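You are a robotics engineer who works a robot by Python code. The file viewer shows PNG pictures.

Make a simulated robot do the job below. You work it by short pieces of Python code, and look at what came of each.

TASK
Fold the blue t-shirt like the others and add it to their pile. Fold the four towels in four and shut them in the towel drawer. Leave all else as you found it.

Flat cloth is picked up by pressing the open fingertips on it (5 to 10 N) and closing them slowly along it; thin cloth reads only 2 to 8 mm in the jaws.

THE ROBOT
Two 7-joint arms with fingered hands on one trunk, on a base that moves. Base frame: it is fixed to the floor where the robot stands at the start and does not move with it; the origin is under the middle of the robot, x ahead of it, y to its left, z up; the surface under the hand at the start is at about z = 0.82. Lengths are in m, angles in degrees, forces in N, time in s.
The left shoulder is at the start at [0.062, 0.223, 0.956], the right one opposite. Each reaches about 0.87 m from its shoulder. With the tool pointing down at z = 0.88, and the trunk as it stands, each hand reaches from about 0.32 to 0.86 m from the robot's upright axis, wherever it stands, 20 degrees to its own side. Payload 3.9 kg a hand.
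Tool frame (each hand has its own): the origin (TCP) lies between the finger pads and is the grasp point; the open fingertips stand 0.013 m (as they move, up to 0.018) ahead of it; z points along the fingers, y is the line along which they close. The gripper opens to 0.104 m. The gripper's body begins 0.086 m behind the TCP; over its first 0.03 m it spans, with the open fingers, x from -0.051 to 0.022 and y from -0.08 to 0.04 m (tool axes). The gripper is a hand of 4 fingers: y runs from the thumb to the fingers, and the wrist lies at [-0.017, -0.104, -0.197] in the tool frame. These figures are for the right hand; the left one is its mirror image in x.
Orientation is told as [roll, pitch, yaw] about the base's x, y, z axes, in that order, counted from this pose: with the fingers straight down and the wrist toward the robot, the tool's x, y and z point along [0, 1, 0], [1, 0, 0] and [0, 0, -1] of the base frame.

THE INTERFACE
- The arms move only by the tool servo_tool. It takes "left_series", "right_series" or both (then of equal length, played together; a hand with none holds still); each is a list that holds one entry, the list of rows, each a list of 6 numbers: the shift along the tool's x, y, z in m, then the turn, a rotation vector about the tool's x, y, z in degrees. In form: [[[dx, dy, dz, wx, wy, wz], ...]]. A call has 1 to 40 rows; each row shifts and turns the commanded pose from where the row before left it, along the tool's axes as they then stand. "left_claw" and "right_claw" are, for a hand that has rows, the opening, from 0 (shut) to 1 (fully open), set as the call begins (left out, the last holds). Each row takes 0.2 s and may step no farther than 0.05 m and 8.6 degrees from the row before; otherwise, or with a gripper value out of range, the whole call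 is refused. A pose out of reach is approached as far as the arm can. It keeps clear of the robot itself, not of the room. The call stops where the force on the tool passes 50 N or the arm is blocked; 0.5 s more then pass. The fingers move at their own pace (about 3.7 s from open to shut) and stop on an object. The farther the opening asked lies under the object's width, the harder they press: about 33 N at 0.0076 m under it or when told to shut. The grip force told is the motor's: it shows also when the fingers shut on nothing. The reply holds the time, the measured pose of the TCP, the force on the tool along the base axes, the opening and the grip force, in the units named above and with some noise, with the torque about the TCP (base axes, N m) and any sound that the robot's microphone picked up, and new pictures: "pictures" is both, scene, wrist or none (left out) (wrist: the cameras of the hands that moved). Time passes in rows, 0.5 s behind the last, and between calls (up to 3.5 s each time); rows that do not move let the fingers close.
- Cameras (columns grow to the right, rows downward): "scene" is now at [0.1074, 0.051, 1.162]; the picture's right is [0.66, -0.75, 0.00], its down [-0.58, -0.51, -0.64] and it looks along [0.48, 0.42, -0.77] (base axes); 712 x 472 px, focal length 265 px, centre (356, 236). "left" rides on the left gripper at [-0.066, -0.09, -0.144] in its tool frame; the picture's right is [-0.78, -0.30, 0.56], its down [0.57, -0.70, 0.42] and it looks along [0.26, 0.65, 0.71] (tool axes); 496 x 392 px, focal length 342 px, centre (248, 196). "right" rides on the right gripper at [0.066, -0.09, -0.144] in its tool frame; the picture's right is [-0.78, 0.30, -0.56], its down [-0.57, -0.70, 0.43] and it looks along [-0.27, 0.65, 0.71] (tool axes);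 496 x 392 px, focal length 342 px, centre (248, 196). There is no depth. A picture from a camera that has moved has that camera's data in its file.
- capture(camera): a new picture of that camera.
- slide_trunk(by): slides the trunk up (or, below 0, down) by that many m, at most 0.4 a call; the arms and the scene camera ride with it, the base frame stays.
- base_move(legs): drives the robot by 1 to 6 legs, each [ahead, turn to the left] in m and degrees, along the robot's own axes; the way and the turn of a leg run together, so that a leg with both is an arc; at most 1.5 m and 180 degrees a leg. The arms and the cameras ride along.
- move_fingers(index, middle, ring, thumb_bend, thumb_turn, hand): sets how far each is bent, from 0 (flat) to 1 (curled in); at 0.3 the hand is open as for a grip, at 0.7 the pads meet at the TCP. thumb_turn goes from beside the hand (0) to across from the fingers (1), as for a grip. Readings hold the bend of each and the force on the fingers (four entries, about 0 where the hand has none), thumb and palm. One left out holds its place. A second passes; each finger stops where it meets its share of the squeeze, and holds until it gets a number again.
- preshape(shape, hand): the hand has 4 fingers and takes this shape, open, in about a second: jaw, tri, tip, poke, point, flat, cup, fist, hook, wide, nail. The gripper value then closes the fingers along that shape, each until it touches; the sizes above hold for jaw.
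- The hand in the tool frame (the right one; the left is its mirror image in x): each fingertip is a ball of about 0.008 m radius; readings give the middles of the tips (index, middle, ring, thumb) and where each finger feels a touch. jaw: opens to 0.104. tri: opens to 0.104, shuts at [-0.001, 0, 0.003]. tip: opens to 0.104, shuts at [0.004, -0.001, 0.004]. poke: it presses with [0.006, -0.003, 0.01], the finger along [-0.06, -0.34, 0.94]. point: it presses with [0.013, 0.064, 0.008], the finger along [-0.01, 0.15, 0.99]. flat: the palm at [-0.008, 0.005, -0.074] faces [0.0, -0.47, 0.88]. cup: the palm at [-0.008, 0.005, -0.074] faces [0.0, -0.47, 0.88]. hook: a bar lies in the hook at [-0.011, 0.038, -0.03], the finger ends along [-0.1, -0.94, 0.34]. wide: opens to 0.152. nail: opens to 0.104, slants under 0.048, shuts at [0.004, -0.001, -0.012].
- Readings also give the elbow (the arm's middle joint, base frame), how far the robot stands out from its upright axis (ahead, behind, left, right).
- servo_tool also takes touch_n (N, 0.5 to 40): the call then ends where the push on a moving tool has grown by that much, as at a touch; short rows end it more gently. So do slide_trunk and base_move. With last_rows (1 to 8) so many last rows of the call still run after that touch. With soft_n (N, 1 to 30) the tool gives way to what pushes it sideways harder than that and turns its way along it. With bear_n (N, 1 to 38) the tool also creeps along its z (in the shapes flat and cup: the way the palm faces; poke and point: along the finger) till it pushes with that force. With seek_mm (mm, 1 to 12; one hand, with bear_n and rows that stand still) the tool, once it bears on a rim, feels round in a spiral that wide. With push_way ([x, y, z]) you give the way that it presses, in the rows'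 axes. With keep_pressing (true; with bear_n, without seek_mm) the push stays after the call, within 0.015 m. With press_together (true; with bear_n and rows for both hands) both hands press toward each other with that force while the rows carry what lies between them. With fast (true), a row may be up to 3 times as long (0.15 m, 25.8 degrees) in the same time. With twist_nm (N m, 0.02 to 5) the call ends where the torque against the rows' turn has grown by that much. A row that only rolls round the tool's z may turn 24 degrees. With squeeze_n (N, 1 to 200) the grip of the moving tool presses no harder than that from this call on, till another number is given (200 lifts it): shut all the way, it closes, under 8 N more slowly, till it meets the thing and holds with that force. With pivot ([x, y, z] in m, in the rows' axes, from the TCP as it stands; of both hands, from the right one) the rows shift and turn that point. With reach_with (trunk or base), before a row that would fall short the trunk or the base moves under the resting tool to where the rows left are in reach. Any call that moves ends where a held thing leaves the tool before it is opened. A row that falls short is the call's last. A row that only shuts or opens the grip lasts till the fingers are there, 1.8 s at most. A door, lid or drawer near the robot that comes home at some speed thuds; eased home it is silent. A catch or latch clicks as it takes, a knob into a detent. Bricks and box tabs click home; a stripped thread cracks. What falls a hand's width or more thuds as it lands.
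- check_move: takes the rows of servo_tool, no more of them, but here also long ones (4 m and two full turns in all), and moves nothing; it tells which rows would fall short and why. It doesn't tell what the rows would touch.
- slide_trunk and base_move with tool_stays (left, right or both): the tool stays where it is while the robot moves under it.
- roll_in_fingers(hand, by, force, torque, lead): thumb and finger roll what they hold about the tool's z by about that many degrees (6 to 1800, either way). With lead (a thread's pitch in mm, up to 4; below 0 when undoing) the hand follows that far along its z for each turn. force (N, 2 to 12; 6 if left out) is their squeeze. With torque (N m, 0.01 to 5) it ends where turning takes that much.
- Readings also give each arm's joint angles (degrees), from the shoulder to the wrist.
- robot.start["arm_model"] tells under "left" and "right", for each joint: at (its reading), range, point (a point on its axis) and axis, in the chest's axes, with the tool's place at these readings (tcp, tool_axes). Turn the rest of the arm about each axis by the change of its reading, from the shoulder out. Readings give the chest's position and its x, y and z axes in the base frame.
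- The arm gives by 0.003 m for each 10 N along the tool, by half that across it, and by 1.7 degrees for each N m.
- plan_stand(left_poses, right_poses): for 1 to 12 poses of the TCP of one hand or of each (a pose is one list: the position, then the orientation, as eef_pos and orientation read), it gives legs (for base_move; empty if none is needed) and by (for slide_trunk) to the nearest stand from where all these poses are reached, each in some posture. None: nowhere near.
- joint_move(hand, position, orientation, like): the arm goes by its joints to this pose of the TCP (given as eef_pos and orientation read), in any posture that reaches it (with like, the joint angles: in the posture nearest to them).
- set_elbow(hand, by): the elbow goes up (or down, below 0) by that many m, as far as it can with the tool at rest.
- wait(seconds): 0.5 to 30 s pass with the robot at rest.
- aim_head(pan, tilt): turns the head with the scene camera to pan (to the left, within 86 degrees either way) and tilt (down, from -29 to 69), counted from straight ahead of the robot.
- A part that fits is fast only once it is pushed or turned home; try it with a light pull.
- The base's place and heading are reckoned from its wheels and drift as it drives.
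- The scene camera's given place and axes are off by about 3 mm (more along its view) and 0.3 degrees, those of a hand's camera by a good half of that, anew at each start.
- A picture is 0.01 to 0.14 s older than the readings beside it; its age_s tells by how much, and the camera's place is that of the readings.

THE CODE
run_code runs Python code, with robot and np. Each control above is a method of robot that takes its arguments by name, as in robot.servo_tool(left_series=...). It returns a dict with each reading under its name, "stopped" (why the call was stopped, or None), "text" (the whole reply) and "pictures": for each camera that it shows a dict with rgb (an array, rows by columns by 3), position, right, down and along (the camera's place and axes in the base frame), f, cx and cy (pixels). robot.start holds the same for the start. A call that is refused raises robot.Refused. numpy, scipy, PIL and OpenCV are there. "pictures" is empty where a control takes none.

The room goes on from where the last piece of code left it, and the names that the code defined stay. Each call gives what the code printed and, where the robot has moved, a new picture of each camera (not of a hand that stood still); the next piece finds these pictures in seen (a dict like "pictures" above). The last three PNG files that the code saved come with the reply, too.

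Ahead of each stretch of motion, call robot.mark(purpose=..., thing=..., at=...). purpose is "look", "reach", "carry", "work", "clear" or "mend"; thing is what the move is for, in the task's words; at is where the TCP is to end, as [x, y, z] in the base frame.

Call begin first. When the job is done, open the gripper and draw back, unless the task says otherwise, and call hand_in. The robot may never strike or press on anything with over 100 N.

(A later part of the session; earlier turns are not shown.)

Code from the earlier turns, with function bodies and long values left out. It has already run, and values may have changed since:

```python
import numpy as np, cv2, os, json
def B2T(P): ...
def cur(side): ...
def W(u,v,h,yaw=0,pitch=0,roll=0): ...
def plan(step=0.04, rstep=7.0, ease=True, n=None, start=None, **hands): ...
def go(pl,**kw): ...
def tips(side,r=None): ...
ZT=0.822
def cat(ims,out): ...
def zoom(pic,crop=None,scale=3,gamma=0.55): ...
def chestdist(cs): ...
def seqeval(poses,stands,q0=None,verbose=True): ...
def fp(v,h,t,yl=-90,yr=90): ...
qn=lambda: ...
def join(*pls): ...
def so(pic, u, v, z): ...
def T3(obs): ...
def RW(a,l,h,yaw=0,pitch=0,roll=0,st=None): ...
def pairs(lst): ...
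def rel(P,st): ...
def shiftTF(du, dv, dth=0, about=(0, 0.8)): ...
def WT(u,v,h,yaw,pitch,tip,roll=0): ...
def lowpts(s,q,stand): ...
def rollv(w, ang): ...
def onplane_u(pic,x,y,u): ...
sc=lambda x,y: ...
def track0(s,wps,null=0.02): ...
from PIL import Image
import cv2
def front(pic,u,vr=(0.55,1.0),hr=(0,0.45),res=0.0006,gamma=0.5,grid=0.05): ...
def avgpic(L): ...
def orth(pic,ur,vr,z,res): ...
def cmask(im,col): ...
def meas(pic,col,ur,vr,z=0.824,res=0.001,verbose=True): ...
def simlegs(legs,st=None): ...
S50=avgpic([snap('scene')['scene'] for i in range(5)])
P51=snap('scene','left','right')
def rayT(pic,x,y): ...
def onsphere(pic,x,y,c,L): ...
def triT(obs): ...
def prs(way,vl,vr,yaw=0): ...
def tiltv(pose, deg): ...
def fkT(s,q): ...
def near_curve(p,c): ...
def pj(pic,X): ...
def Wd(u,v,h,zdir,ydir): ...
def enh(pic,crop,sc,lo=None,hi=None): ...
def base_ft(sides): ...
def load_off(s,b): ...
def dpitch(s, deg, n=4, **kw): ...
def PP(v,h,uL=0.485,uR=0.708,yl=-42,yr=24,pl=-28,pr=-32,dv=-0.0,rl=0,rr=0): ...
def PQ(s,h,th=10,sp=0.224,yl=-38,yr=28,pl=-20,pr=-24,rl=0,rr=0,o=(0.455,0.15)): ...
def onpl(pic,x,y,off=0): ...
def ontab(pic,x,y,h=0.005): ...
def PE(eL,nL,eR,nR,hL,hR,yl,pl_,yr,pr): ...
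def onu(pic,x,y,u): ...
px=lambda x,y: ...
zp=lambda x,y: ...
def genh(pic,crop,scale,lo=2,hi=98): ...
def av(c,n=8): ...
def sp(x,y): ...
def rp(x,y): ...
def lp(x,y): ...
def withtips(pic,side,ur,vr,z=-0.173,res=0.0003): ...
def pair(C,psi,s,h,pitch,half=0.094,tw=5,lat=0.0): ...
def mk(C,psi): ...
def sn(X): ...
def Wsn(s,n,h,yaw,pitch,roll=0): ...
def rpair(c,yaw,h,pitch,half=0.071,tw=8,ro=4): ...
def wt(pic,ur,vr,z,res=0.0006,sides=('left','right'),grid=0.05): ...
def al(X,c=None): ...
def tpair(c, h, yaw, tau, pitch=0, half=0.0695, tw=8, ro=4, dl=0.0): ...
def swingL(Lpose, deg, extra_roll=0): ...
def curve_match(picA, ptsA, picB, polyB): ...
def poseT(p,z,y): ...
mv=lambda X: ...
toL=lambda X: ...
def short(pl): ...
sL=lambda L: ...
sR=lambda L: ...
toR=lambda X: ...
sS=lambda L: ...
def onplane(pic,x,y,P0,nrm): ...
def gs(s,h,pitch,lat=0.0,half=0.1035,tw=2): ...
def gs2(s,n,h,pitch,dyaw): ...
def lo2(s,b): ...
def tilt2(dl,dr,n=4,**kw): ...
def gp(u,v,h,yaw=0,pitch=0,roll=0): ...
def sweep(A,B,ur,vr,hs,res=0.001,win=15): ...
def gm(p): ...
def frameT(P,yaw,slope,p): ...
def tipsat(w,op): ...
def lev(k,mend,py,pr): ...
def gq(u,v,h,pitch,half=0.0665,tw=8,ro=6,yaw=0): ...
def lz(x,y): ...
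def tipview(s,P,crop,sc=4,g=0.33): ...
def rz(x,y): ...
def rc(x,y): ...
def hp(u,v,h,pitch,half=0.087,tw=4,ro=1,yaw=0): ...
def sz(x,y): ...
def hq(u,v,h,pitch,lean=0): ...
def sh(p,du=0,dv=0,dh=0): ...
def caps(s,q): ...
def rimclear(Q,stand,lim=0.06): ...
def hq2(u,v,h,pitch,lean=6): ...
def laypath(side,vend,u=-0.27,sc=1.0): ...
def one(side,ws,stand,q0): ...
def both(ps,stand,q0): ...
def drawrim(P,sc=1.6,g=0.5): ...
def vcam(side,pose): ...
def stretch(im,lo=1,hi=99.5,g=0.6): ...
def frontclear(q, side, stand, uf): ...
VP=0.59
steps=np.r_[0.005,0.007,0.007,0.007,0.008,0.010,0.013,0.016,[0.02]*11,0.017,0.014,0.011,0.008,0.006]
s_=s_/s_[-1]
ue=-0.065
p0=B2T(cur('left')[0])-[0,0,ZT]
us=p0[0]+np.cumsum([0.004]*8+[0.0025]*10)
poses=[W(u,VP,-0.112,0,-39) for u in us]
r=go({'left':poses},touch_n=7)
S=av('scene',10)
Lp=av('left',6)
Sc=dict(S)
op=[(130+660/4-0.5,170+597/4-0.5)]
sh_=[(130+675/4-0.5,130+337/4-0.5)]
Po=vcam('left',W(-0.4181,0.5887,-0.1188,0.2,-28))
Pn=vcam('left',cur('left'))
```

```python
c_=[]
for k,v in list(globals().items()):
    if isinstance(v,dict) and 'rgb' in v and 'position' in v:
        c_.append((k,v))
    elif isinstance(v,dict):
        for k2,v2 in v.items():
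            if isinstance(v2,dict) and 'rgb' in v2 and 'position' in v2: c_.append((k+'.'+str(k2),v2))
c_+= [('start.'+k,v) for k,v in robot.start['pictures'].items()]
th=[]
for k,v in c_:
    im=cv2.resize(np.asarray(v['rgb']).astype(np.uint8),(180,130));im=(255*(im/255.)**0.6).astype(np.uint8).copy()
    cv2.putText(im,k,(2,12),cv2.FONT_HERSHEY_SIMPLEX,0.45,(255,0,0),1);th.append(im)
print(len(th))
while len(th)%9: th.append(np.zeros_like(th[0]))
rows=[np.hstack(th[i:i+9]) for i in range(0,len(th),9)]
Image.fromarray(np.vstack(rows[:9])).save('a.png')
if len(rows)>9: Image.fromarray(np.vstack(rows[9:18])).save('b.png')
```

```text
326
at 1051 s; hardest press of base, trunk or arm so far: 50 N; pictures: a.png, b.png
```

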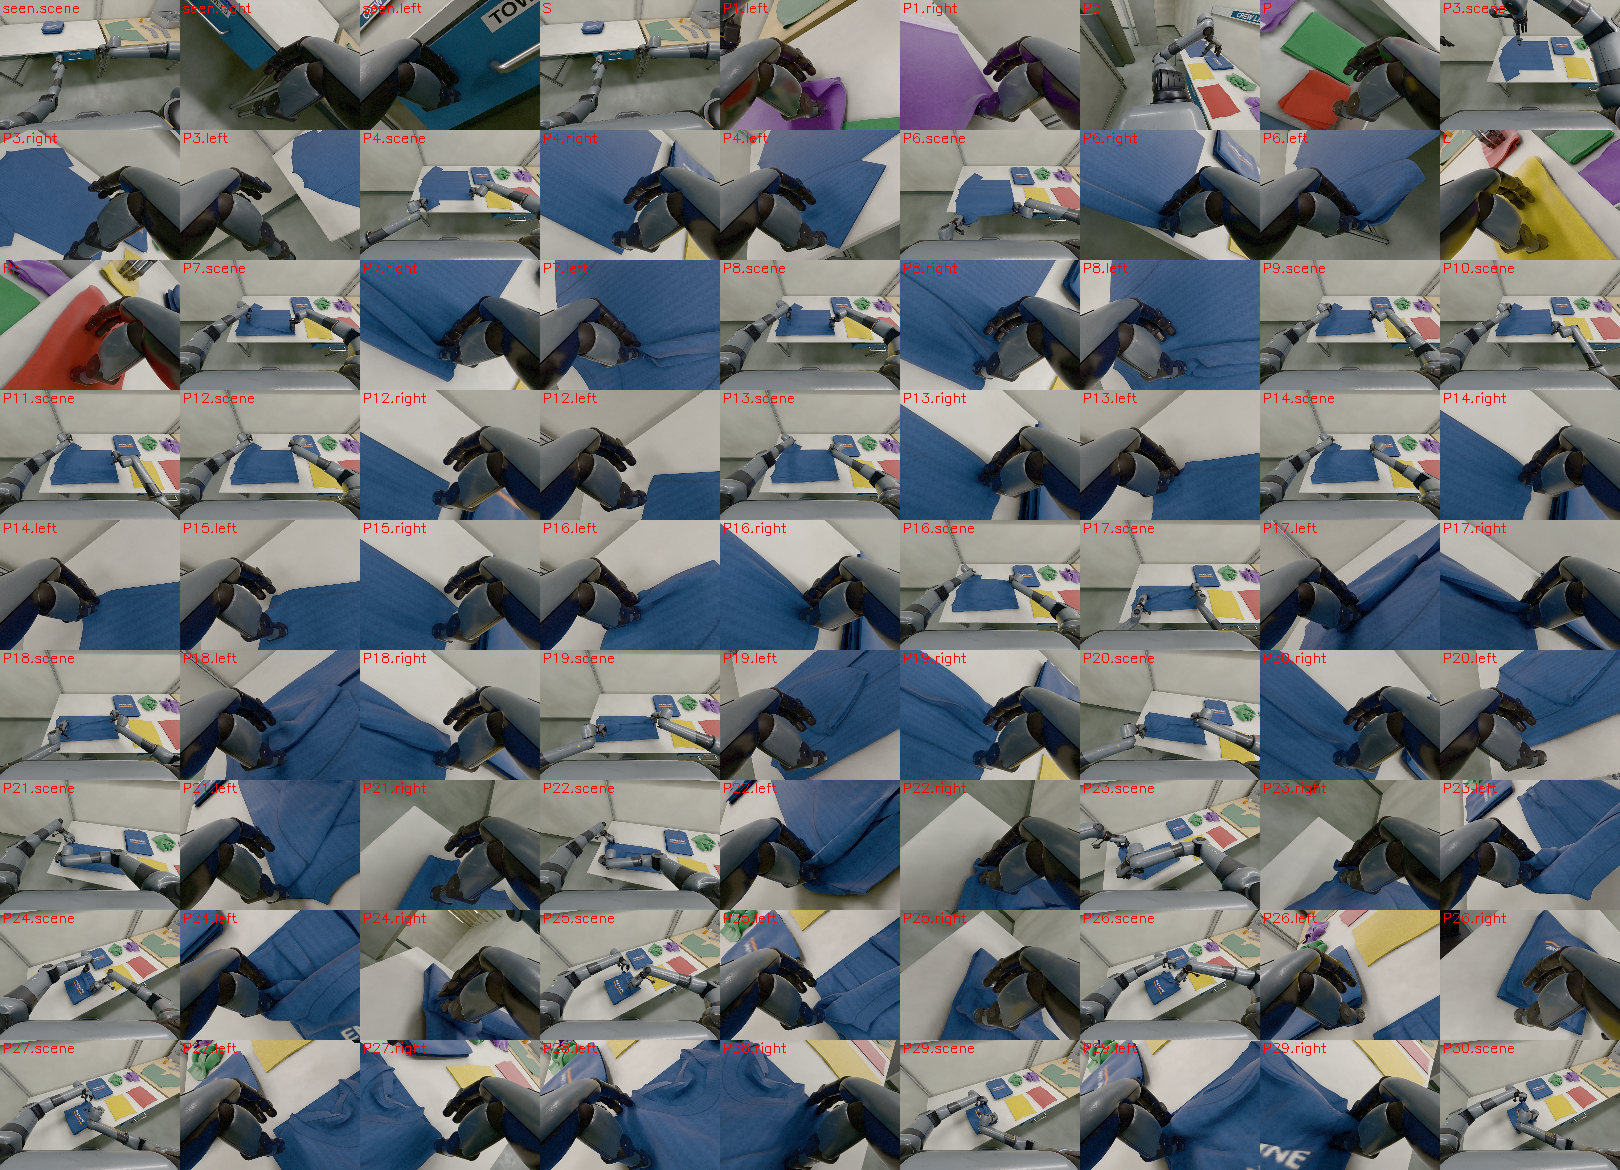

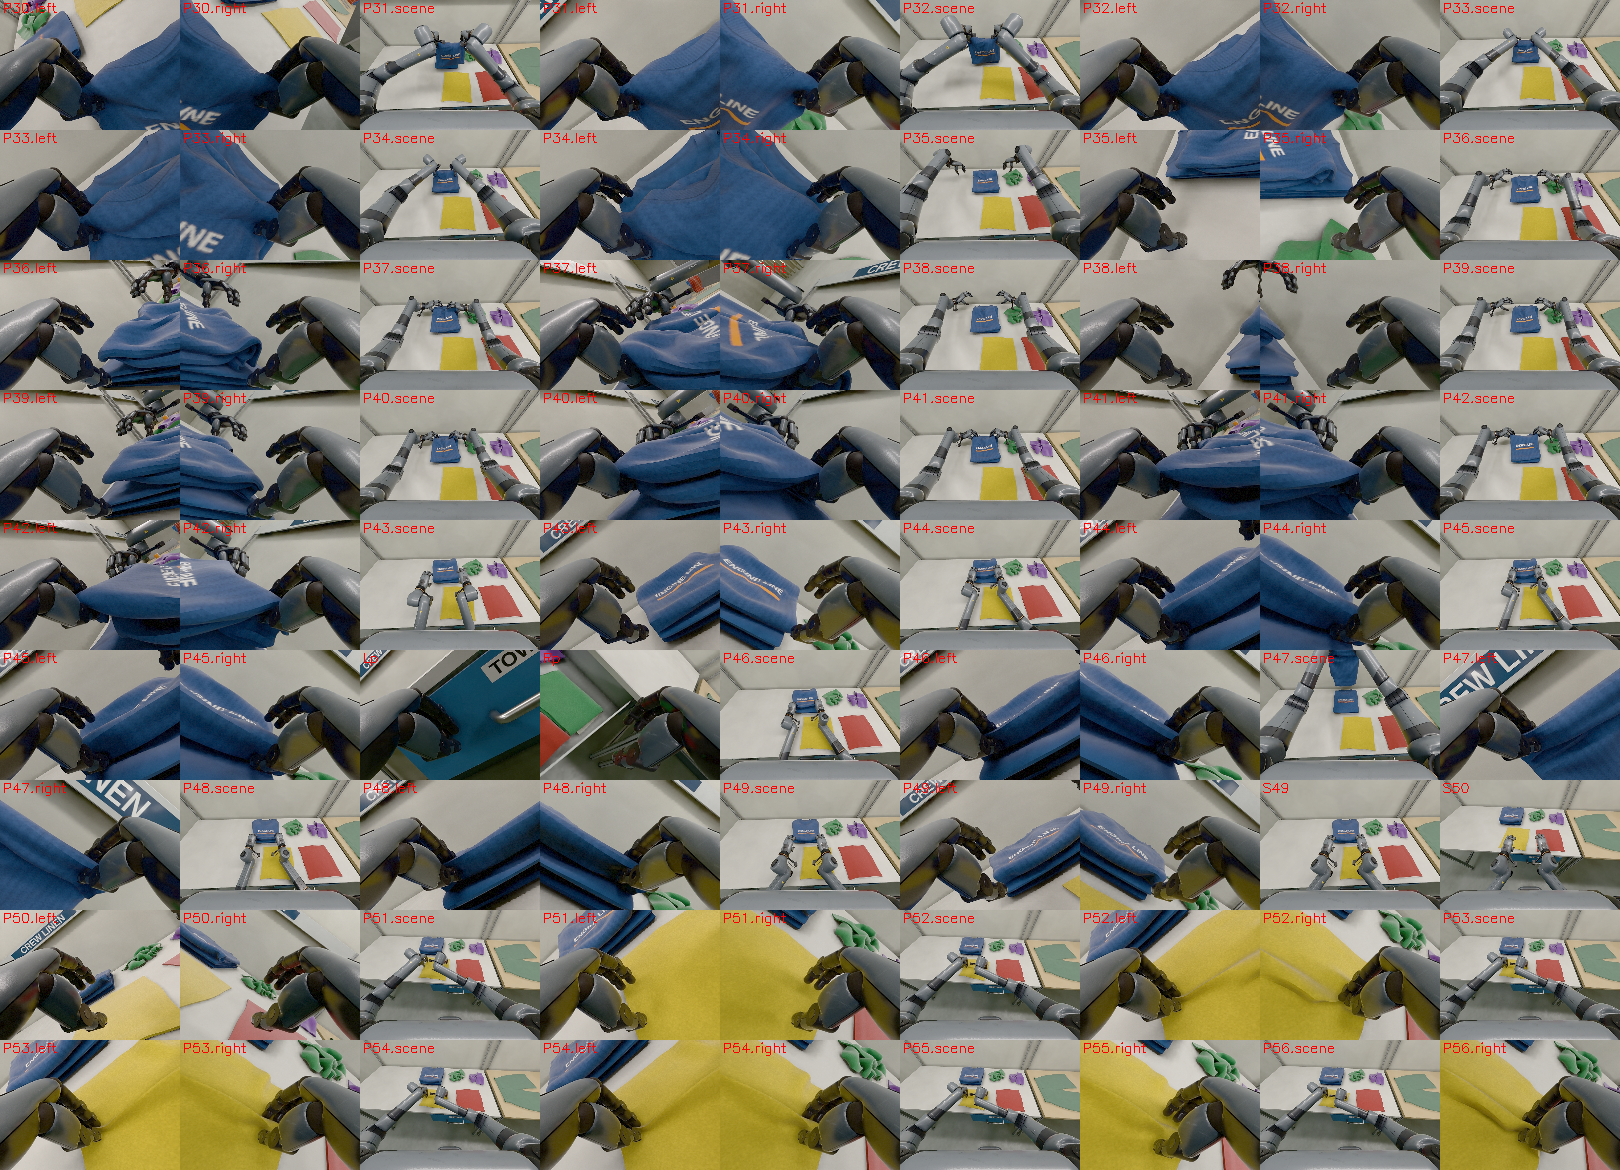

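```python
S=av('scene',20);Rp=av('right',10)
ims=[]
for P_ in (S50,P51['scene'],S):
    cp=B2T(np.array(P_['position']))-[0,0,ZT];q=pj(P_,np.array([-0.005,0.40,-0.06])).astype(int);print(np.round(cp,3),q)
    x0,y0=max(q[0]-100,0),max(q[1]-35,0)
    ims.append(zoom(P_,(x0,y0,x0+200,y0+70),6,0.5))
Image.fromarray(np.vstack(ims)).save('a.png')
cat([zoom(Rp,None,2.2,0.42)],'b.png')
```

```text
[-0.301  0.49   0.579] [395 285]
[-0.302  0.49   0.58 ] [395 285]
[-0.664  0.313  0.547] [306 195]
at 1051 s; hardest press of base, trunk or arm so far: 50 N; pictures: a.png, b.png
```

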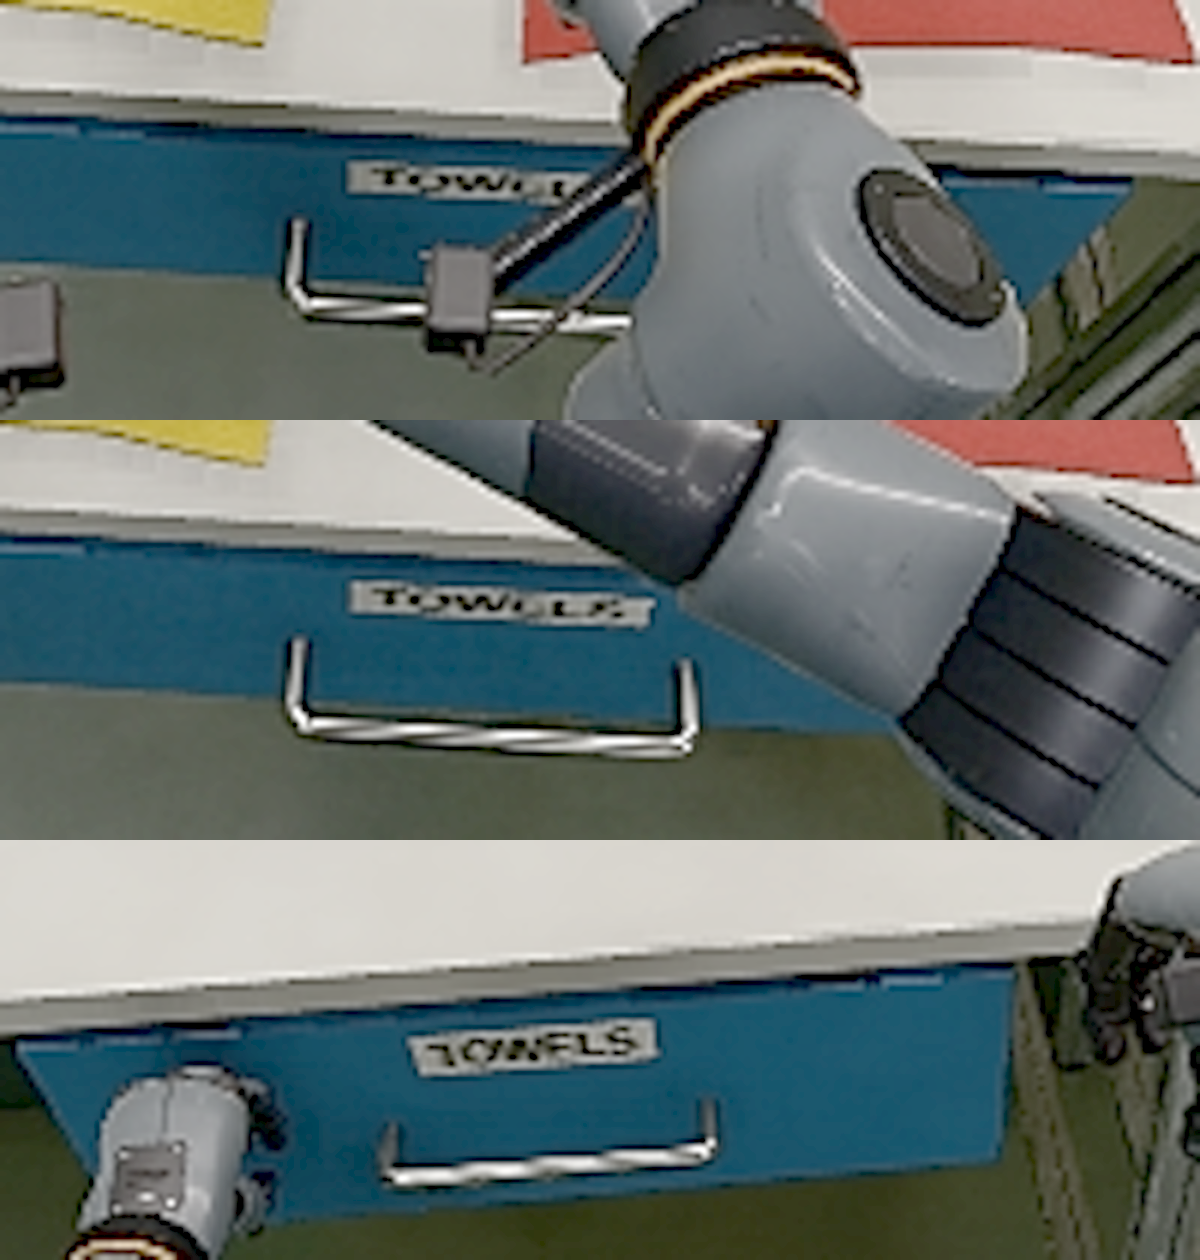

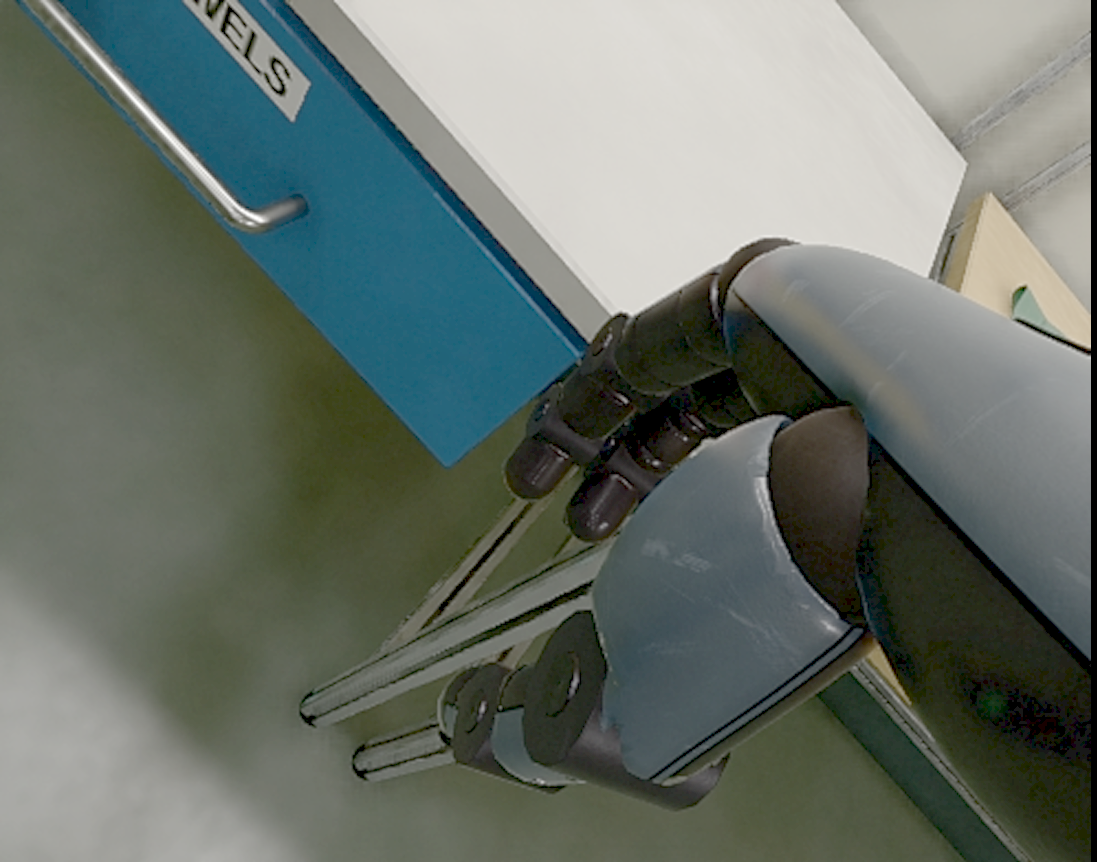

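```python
gl=W(-0.26,0.60,-0.05,0,-25);gr=W(-0.25,0.13,0.06,12,0)
robot.mark(purpose='clear',thing='towel drawer',at=list(map(float,gl[0])))
pl=plan(left=[W(-0.11,VP,-0.105,0,-37),gl],right=[W(-0.222,0.137,0.07,14,0),gr],step=0.018)
r=go(pl,lc=1.0,rc=1.0)
S=av('scene',24);Lp=av('left',10)
cat([zoom(S,None,2,0.65)],'a.png')
cat([zoom(S,(140,55,280,145),7,0.55),zoom(Lp,None,1.4,0.45)],'b.png')
```

```text
t=1054.8 stopped=None
 L uvh=[-0.2573  0.6005 -0.0487] rpy=[ -0.5 -25.    0.1] F=[-0.2, -0.5, 0.6] w=0.1038 g=0.2 ff=[0.0, 0.0, 0.0, 0.1, 0.0, 0.0] q=[-19  14  -8 116  -3 -35  17] elb=[-0.78  0.61  0.89]
 R uvh=[-0.2491  0.1296  0.0599] rpy=[-0.1  0.2 11.9] F=[-0.6, -0.4, -0.5] w=0.1026 g=0.0 ff=[0.0, 0.0, 0.1, 0.0, 0.0, 0.0] q=[ 71  81 -94 128  38 -45  74] elb=[-0.57 -0.15  1.2 ]
 base uv=[-0.788  0.321] hd=-1.9 chest z=1.163
  | left joints allow a turn about the tool's z of: [60.0, -20.0]
  | right joints allow a turn about the tool's z of: [110.0, -30.0]
  | hardest press of base, trunk or arm so far: 50 N
  | stops so far: 1
at 1055 s; hardest press of base, trunk or arm so far: 50 N; pictures: scene, right, left, a.png, b.png
```

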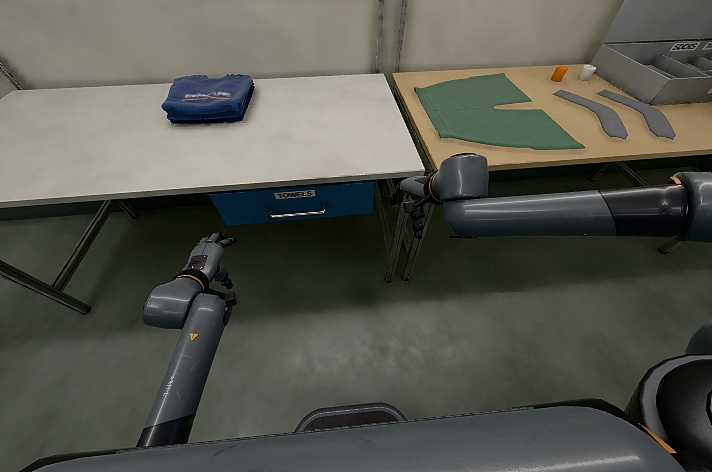

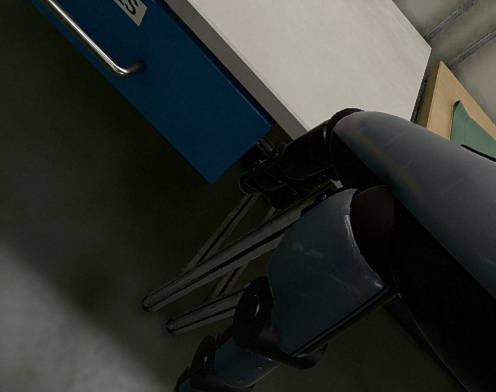

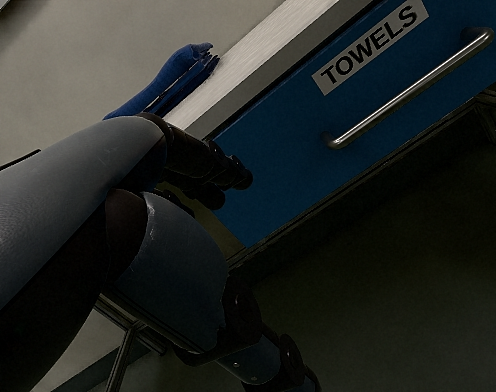

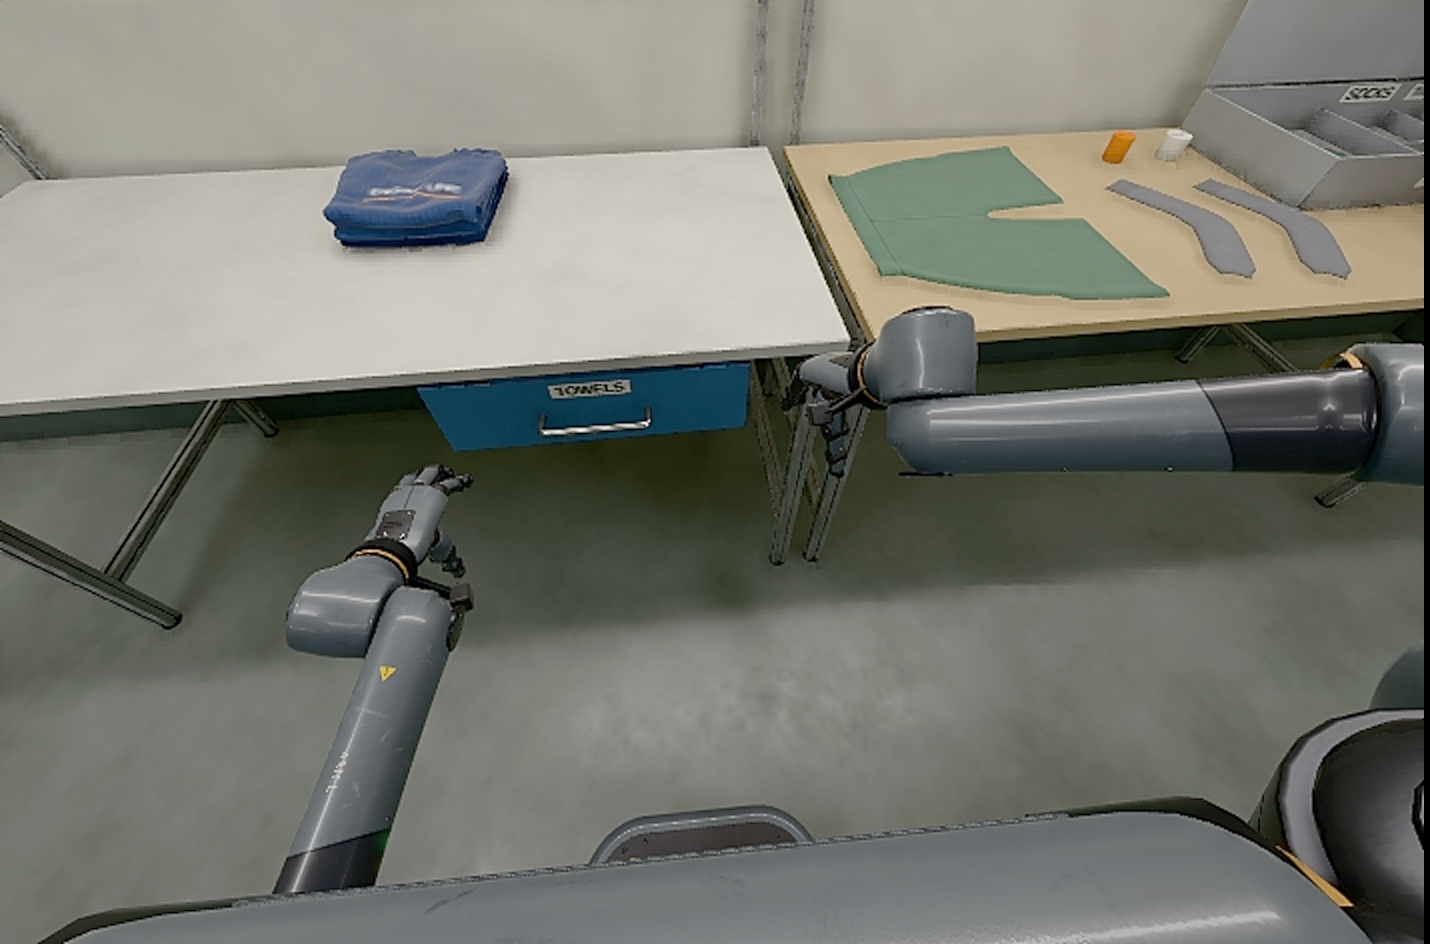

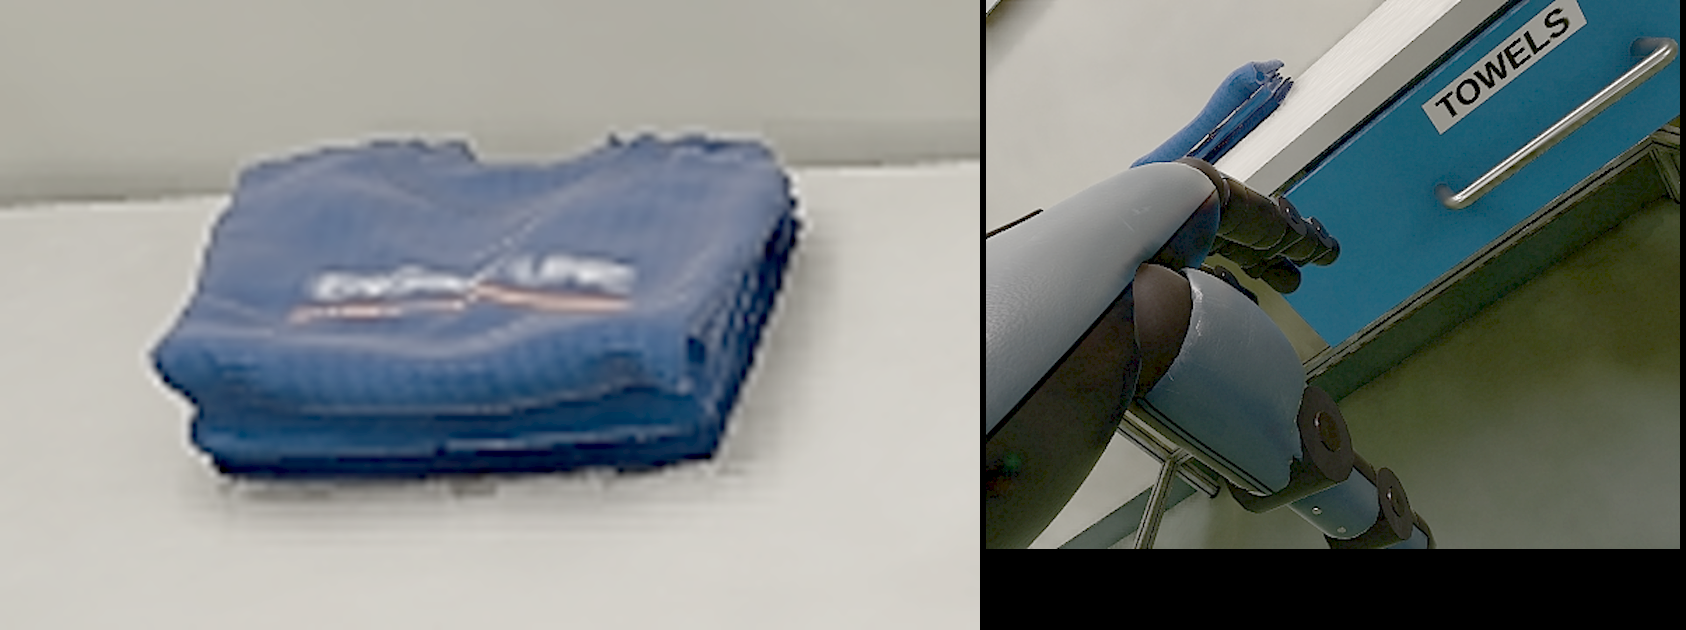

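Request:
hand_in()

```text
Handed in.
```

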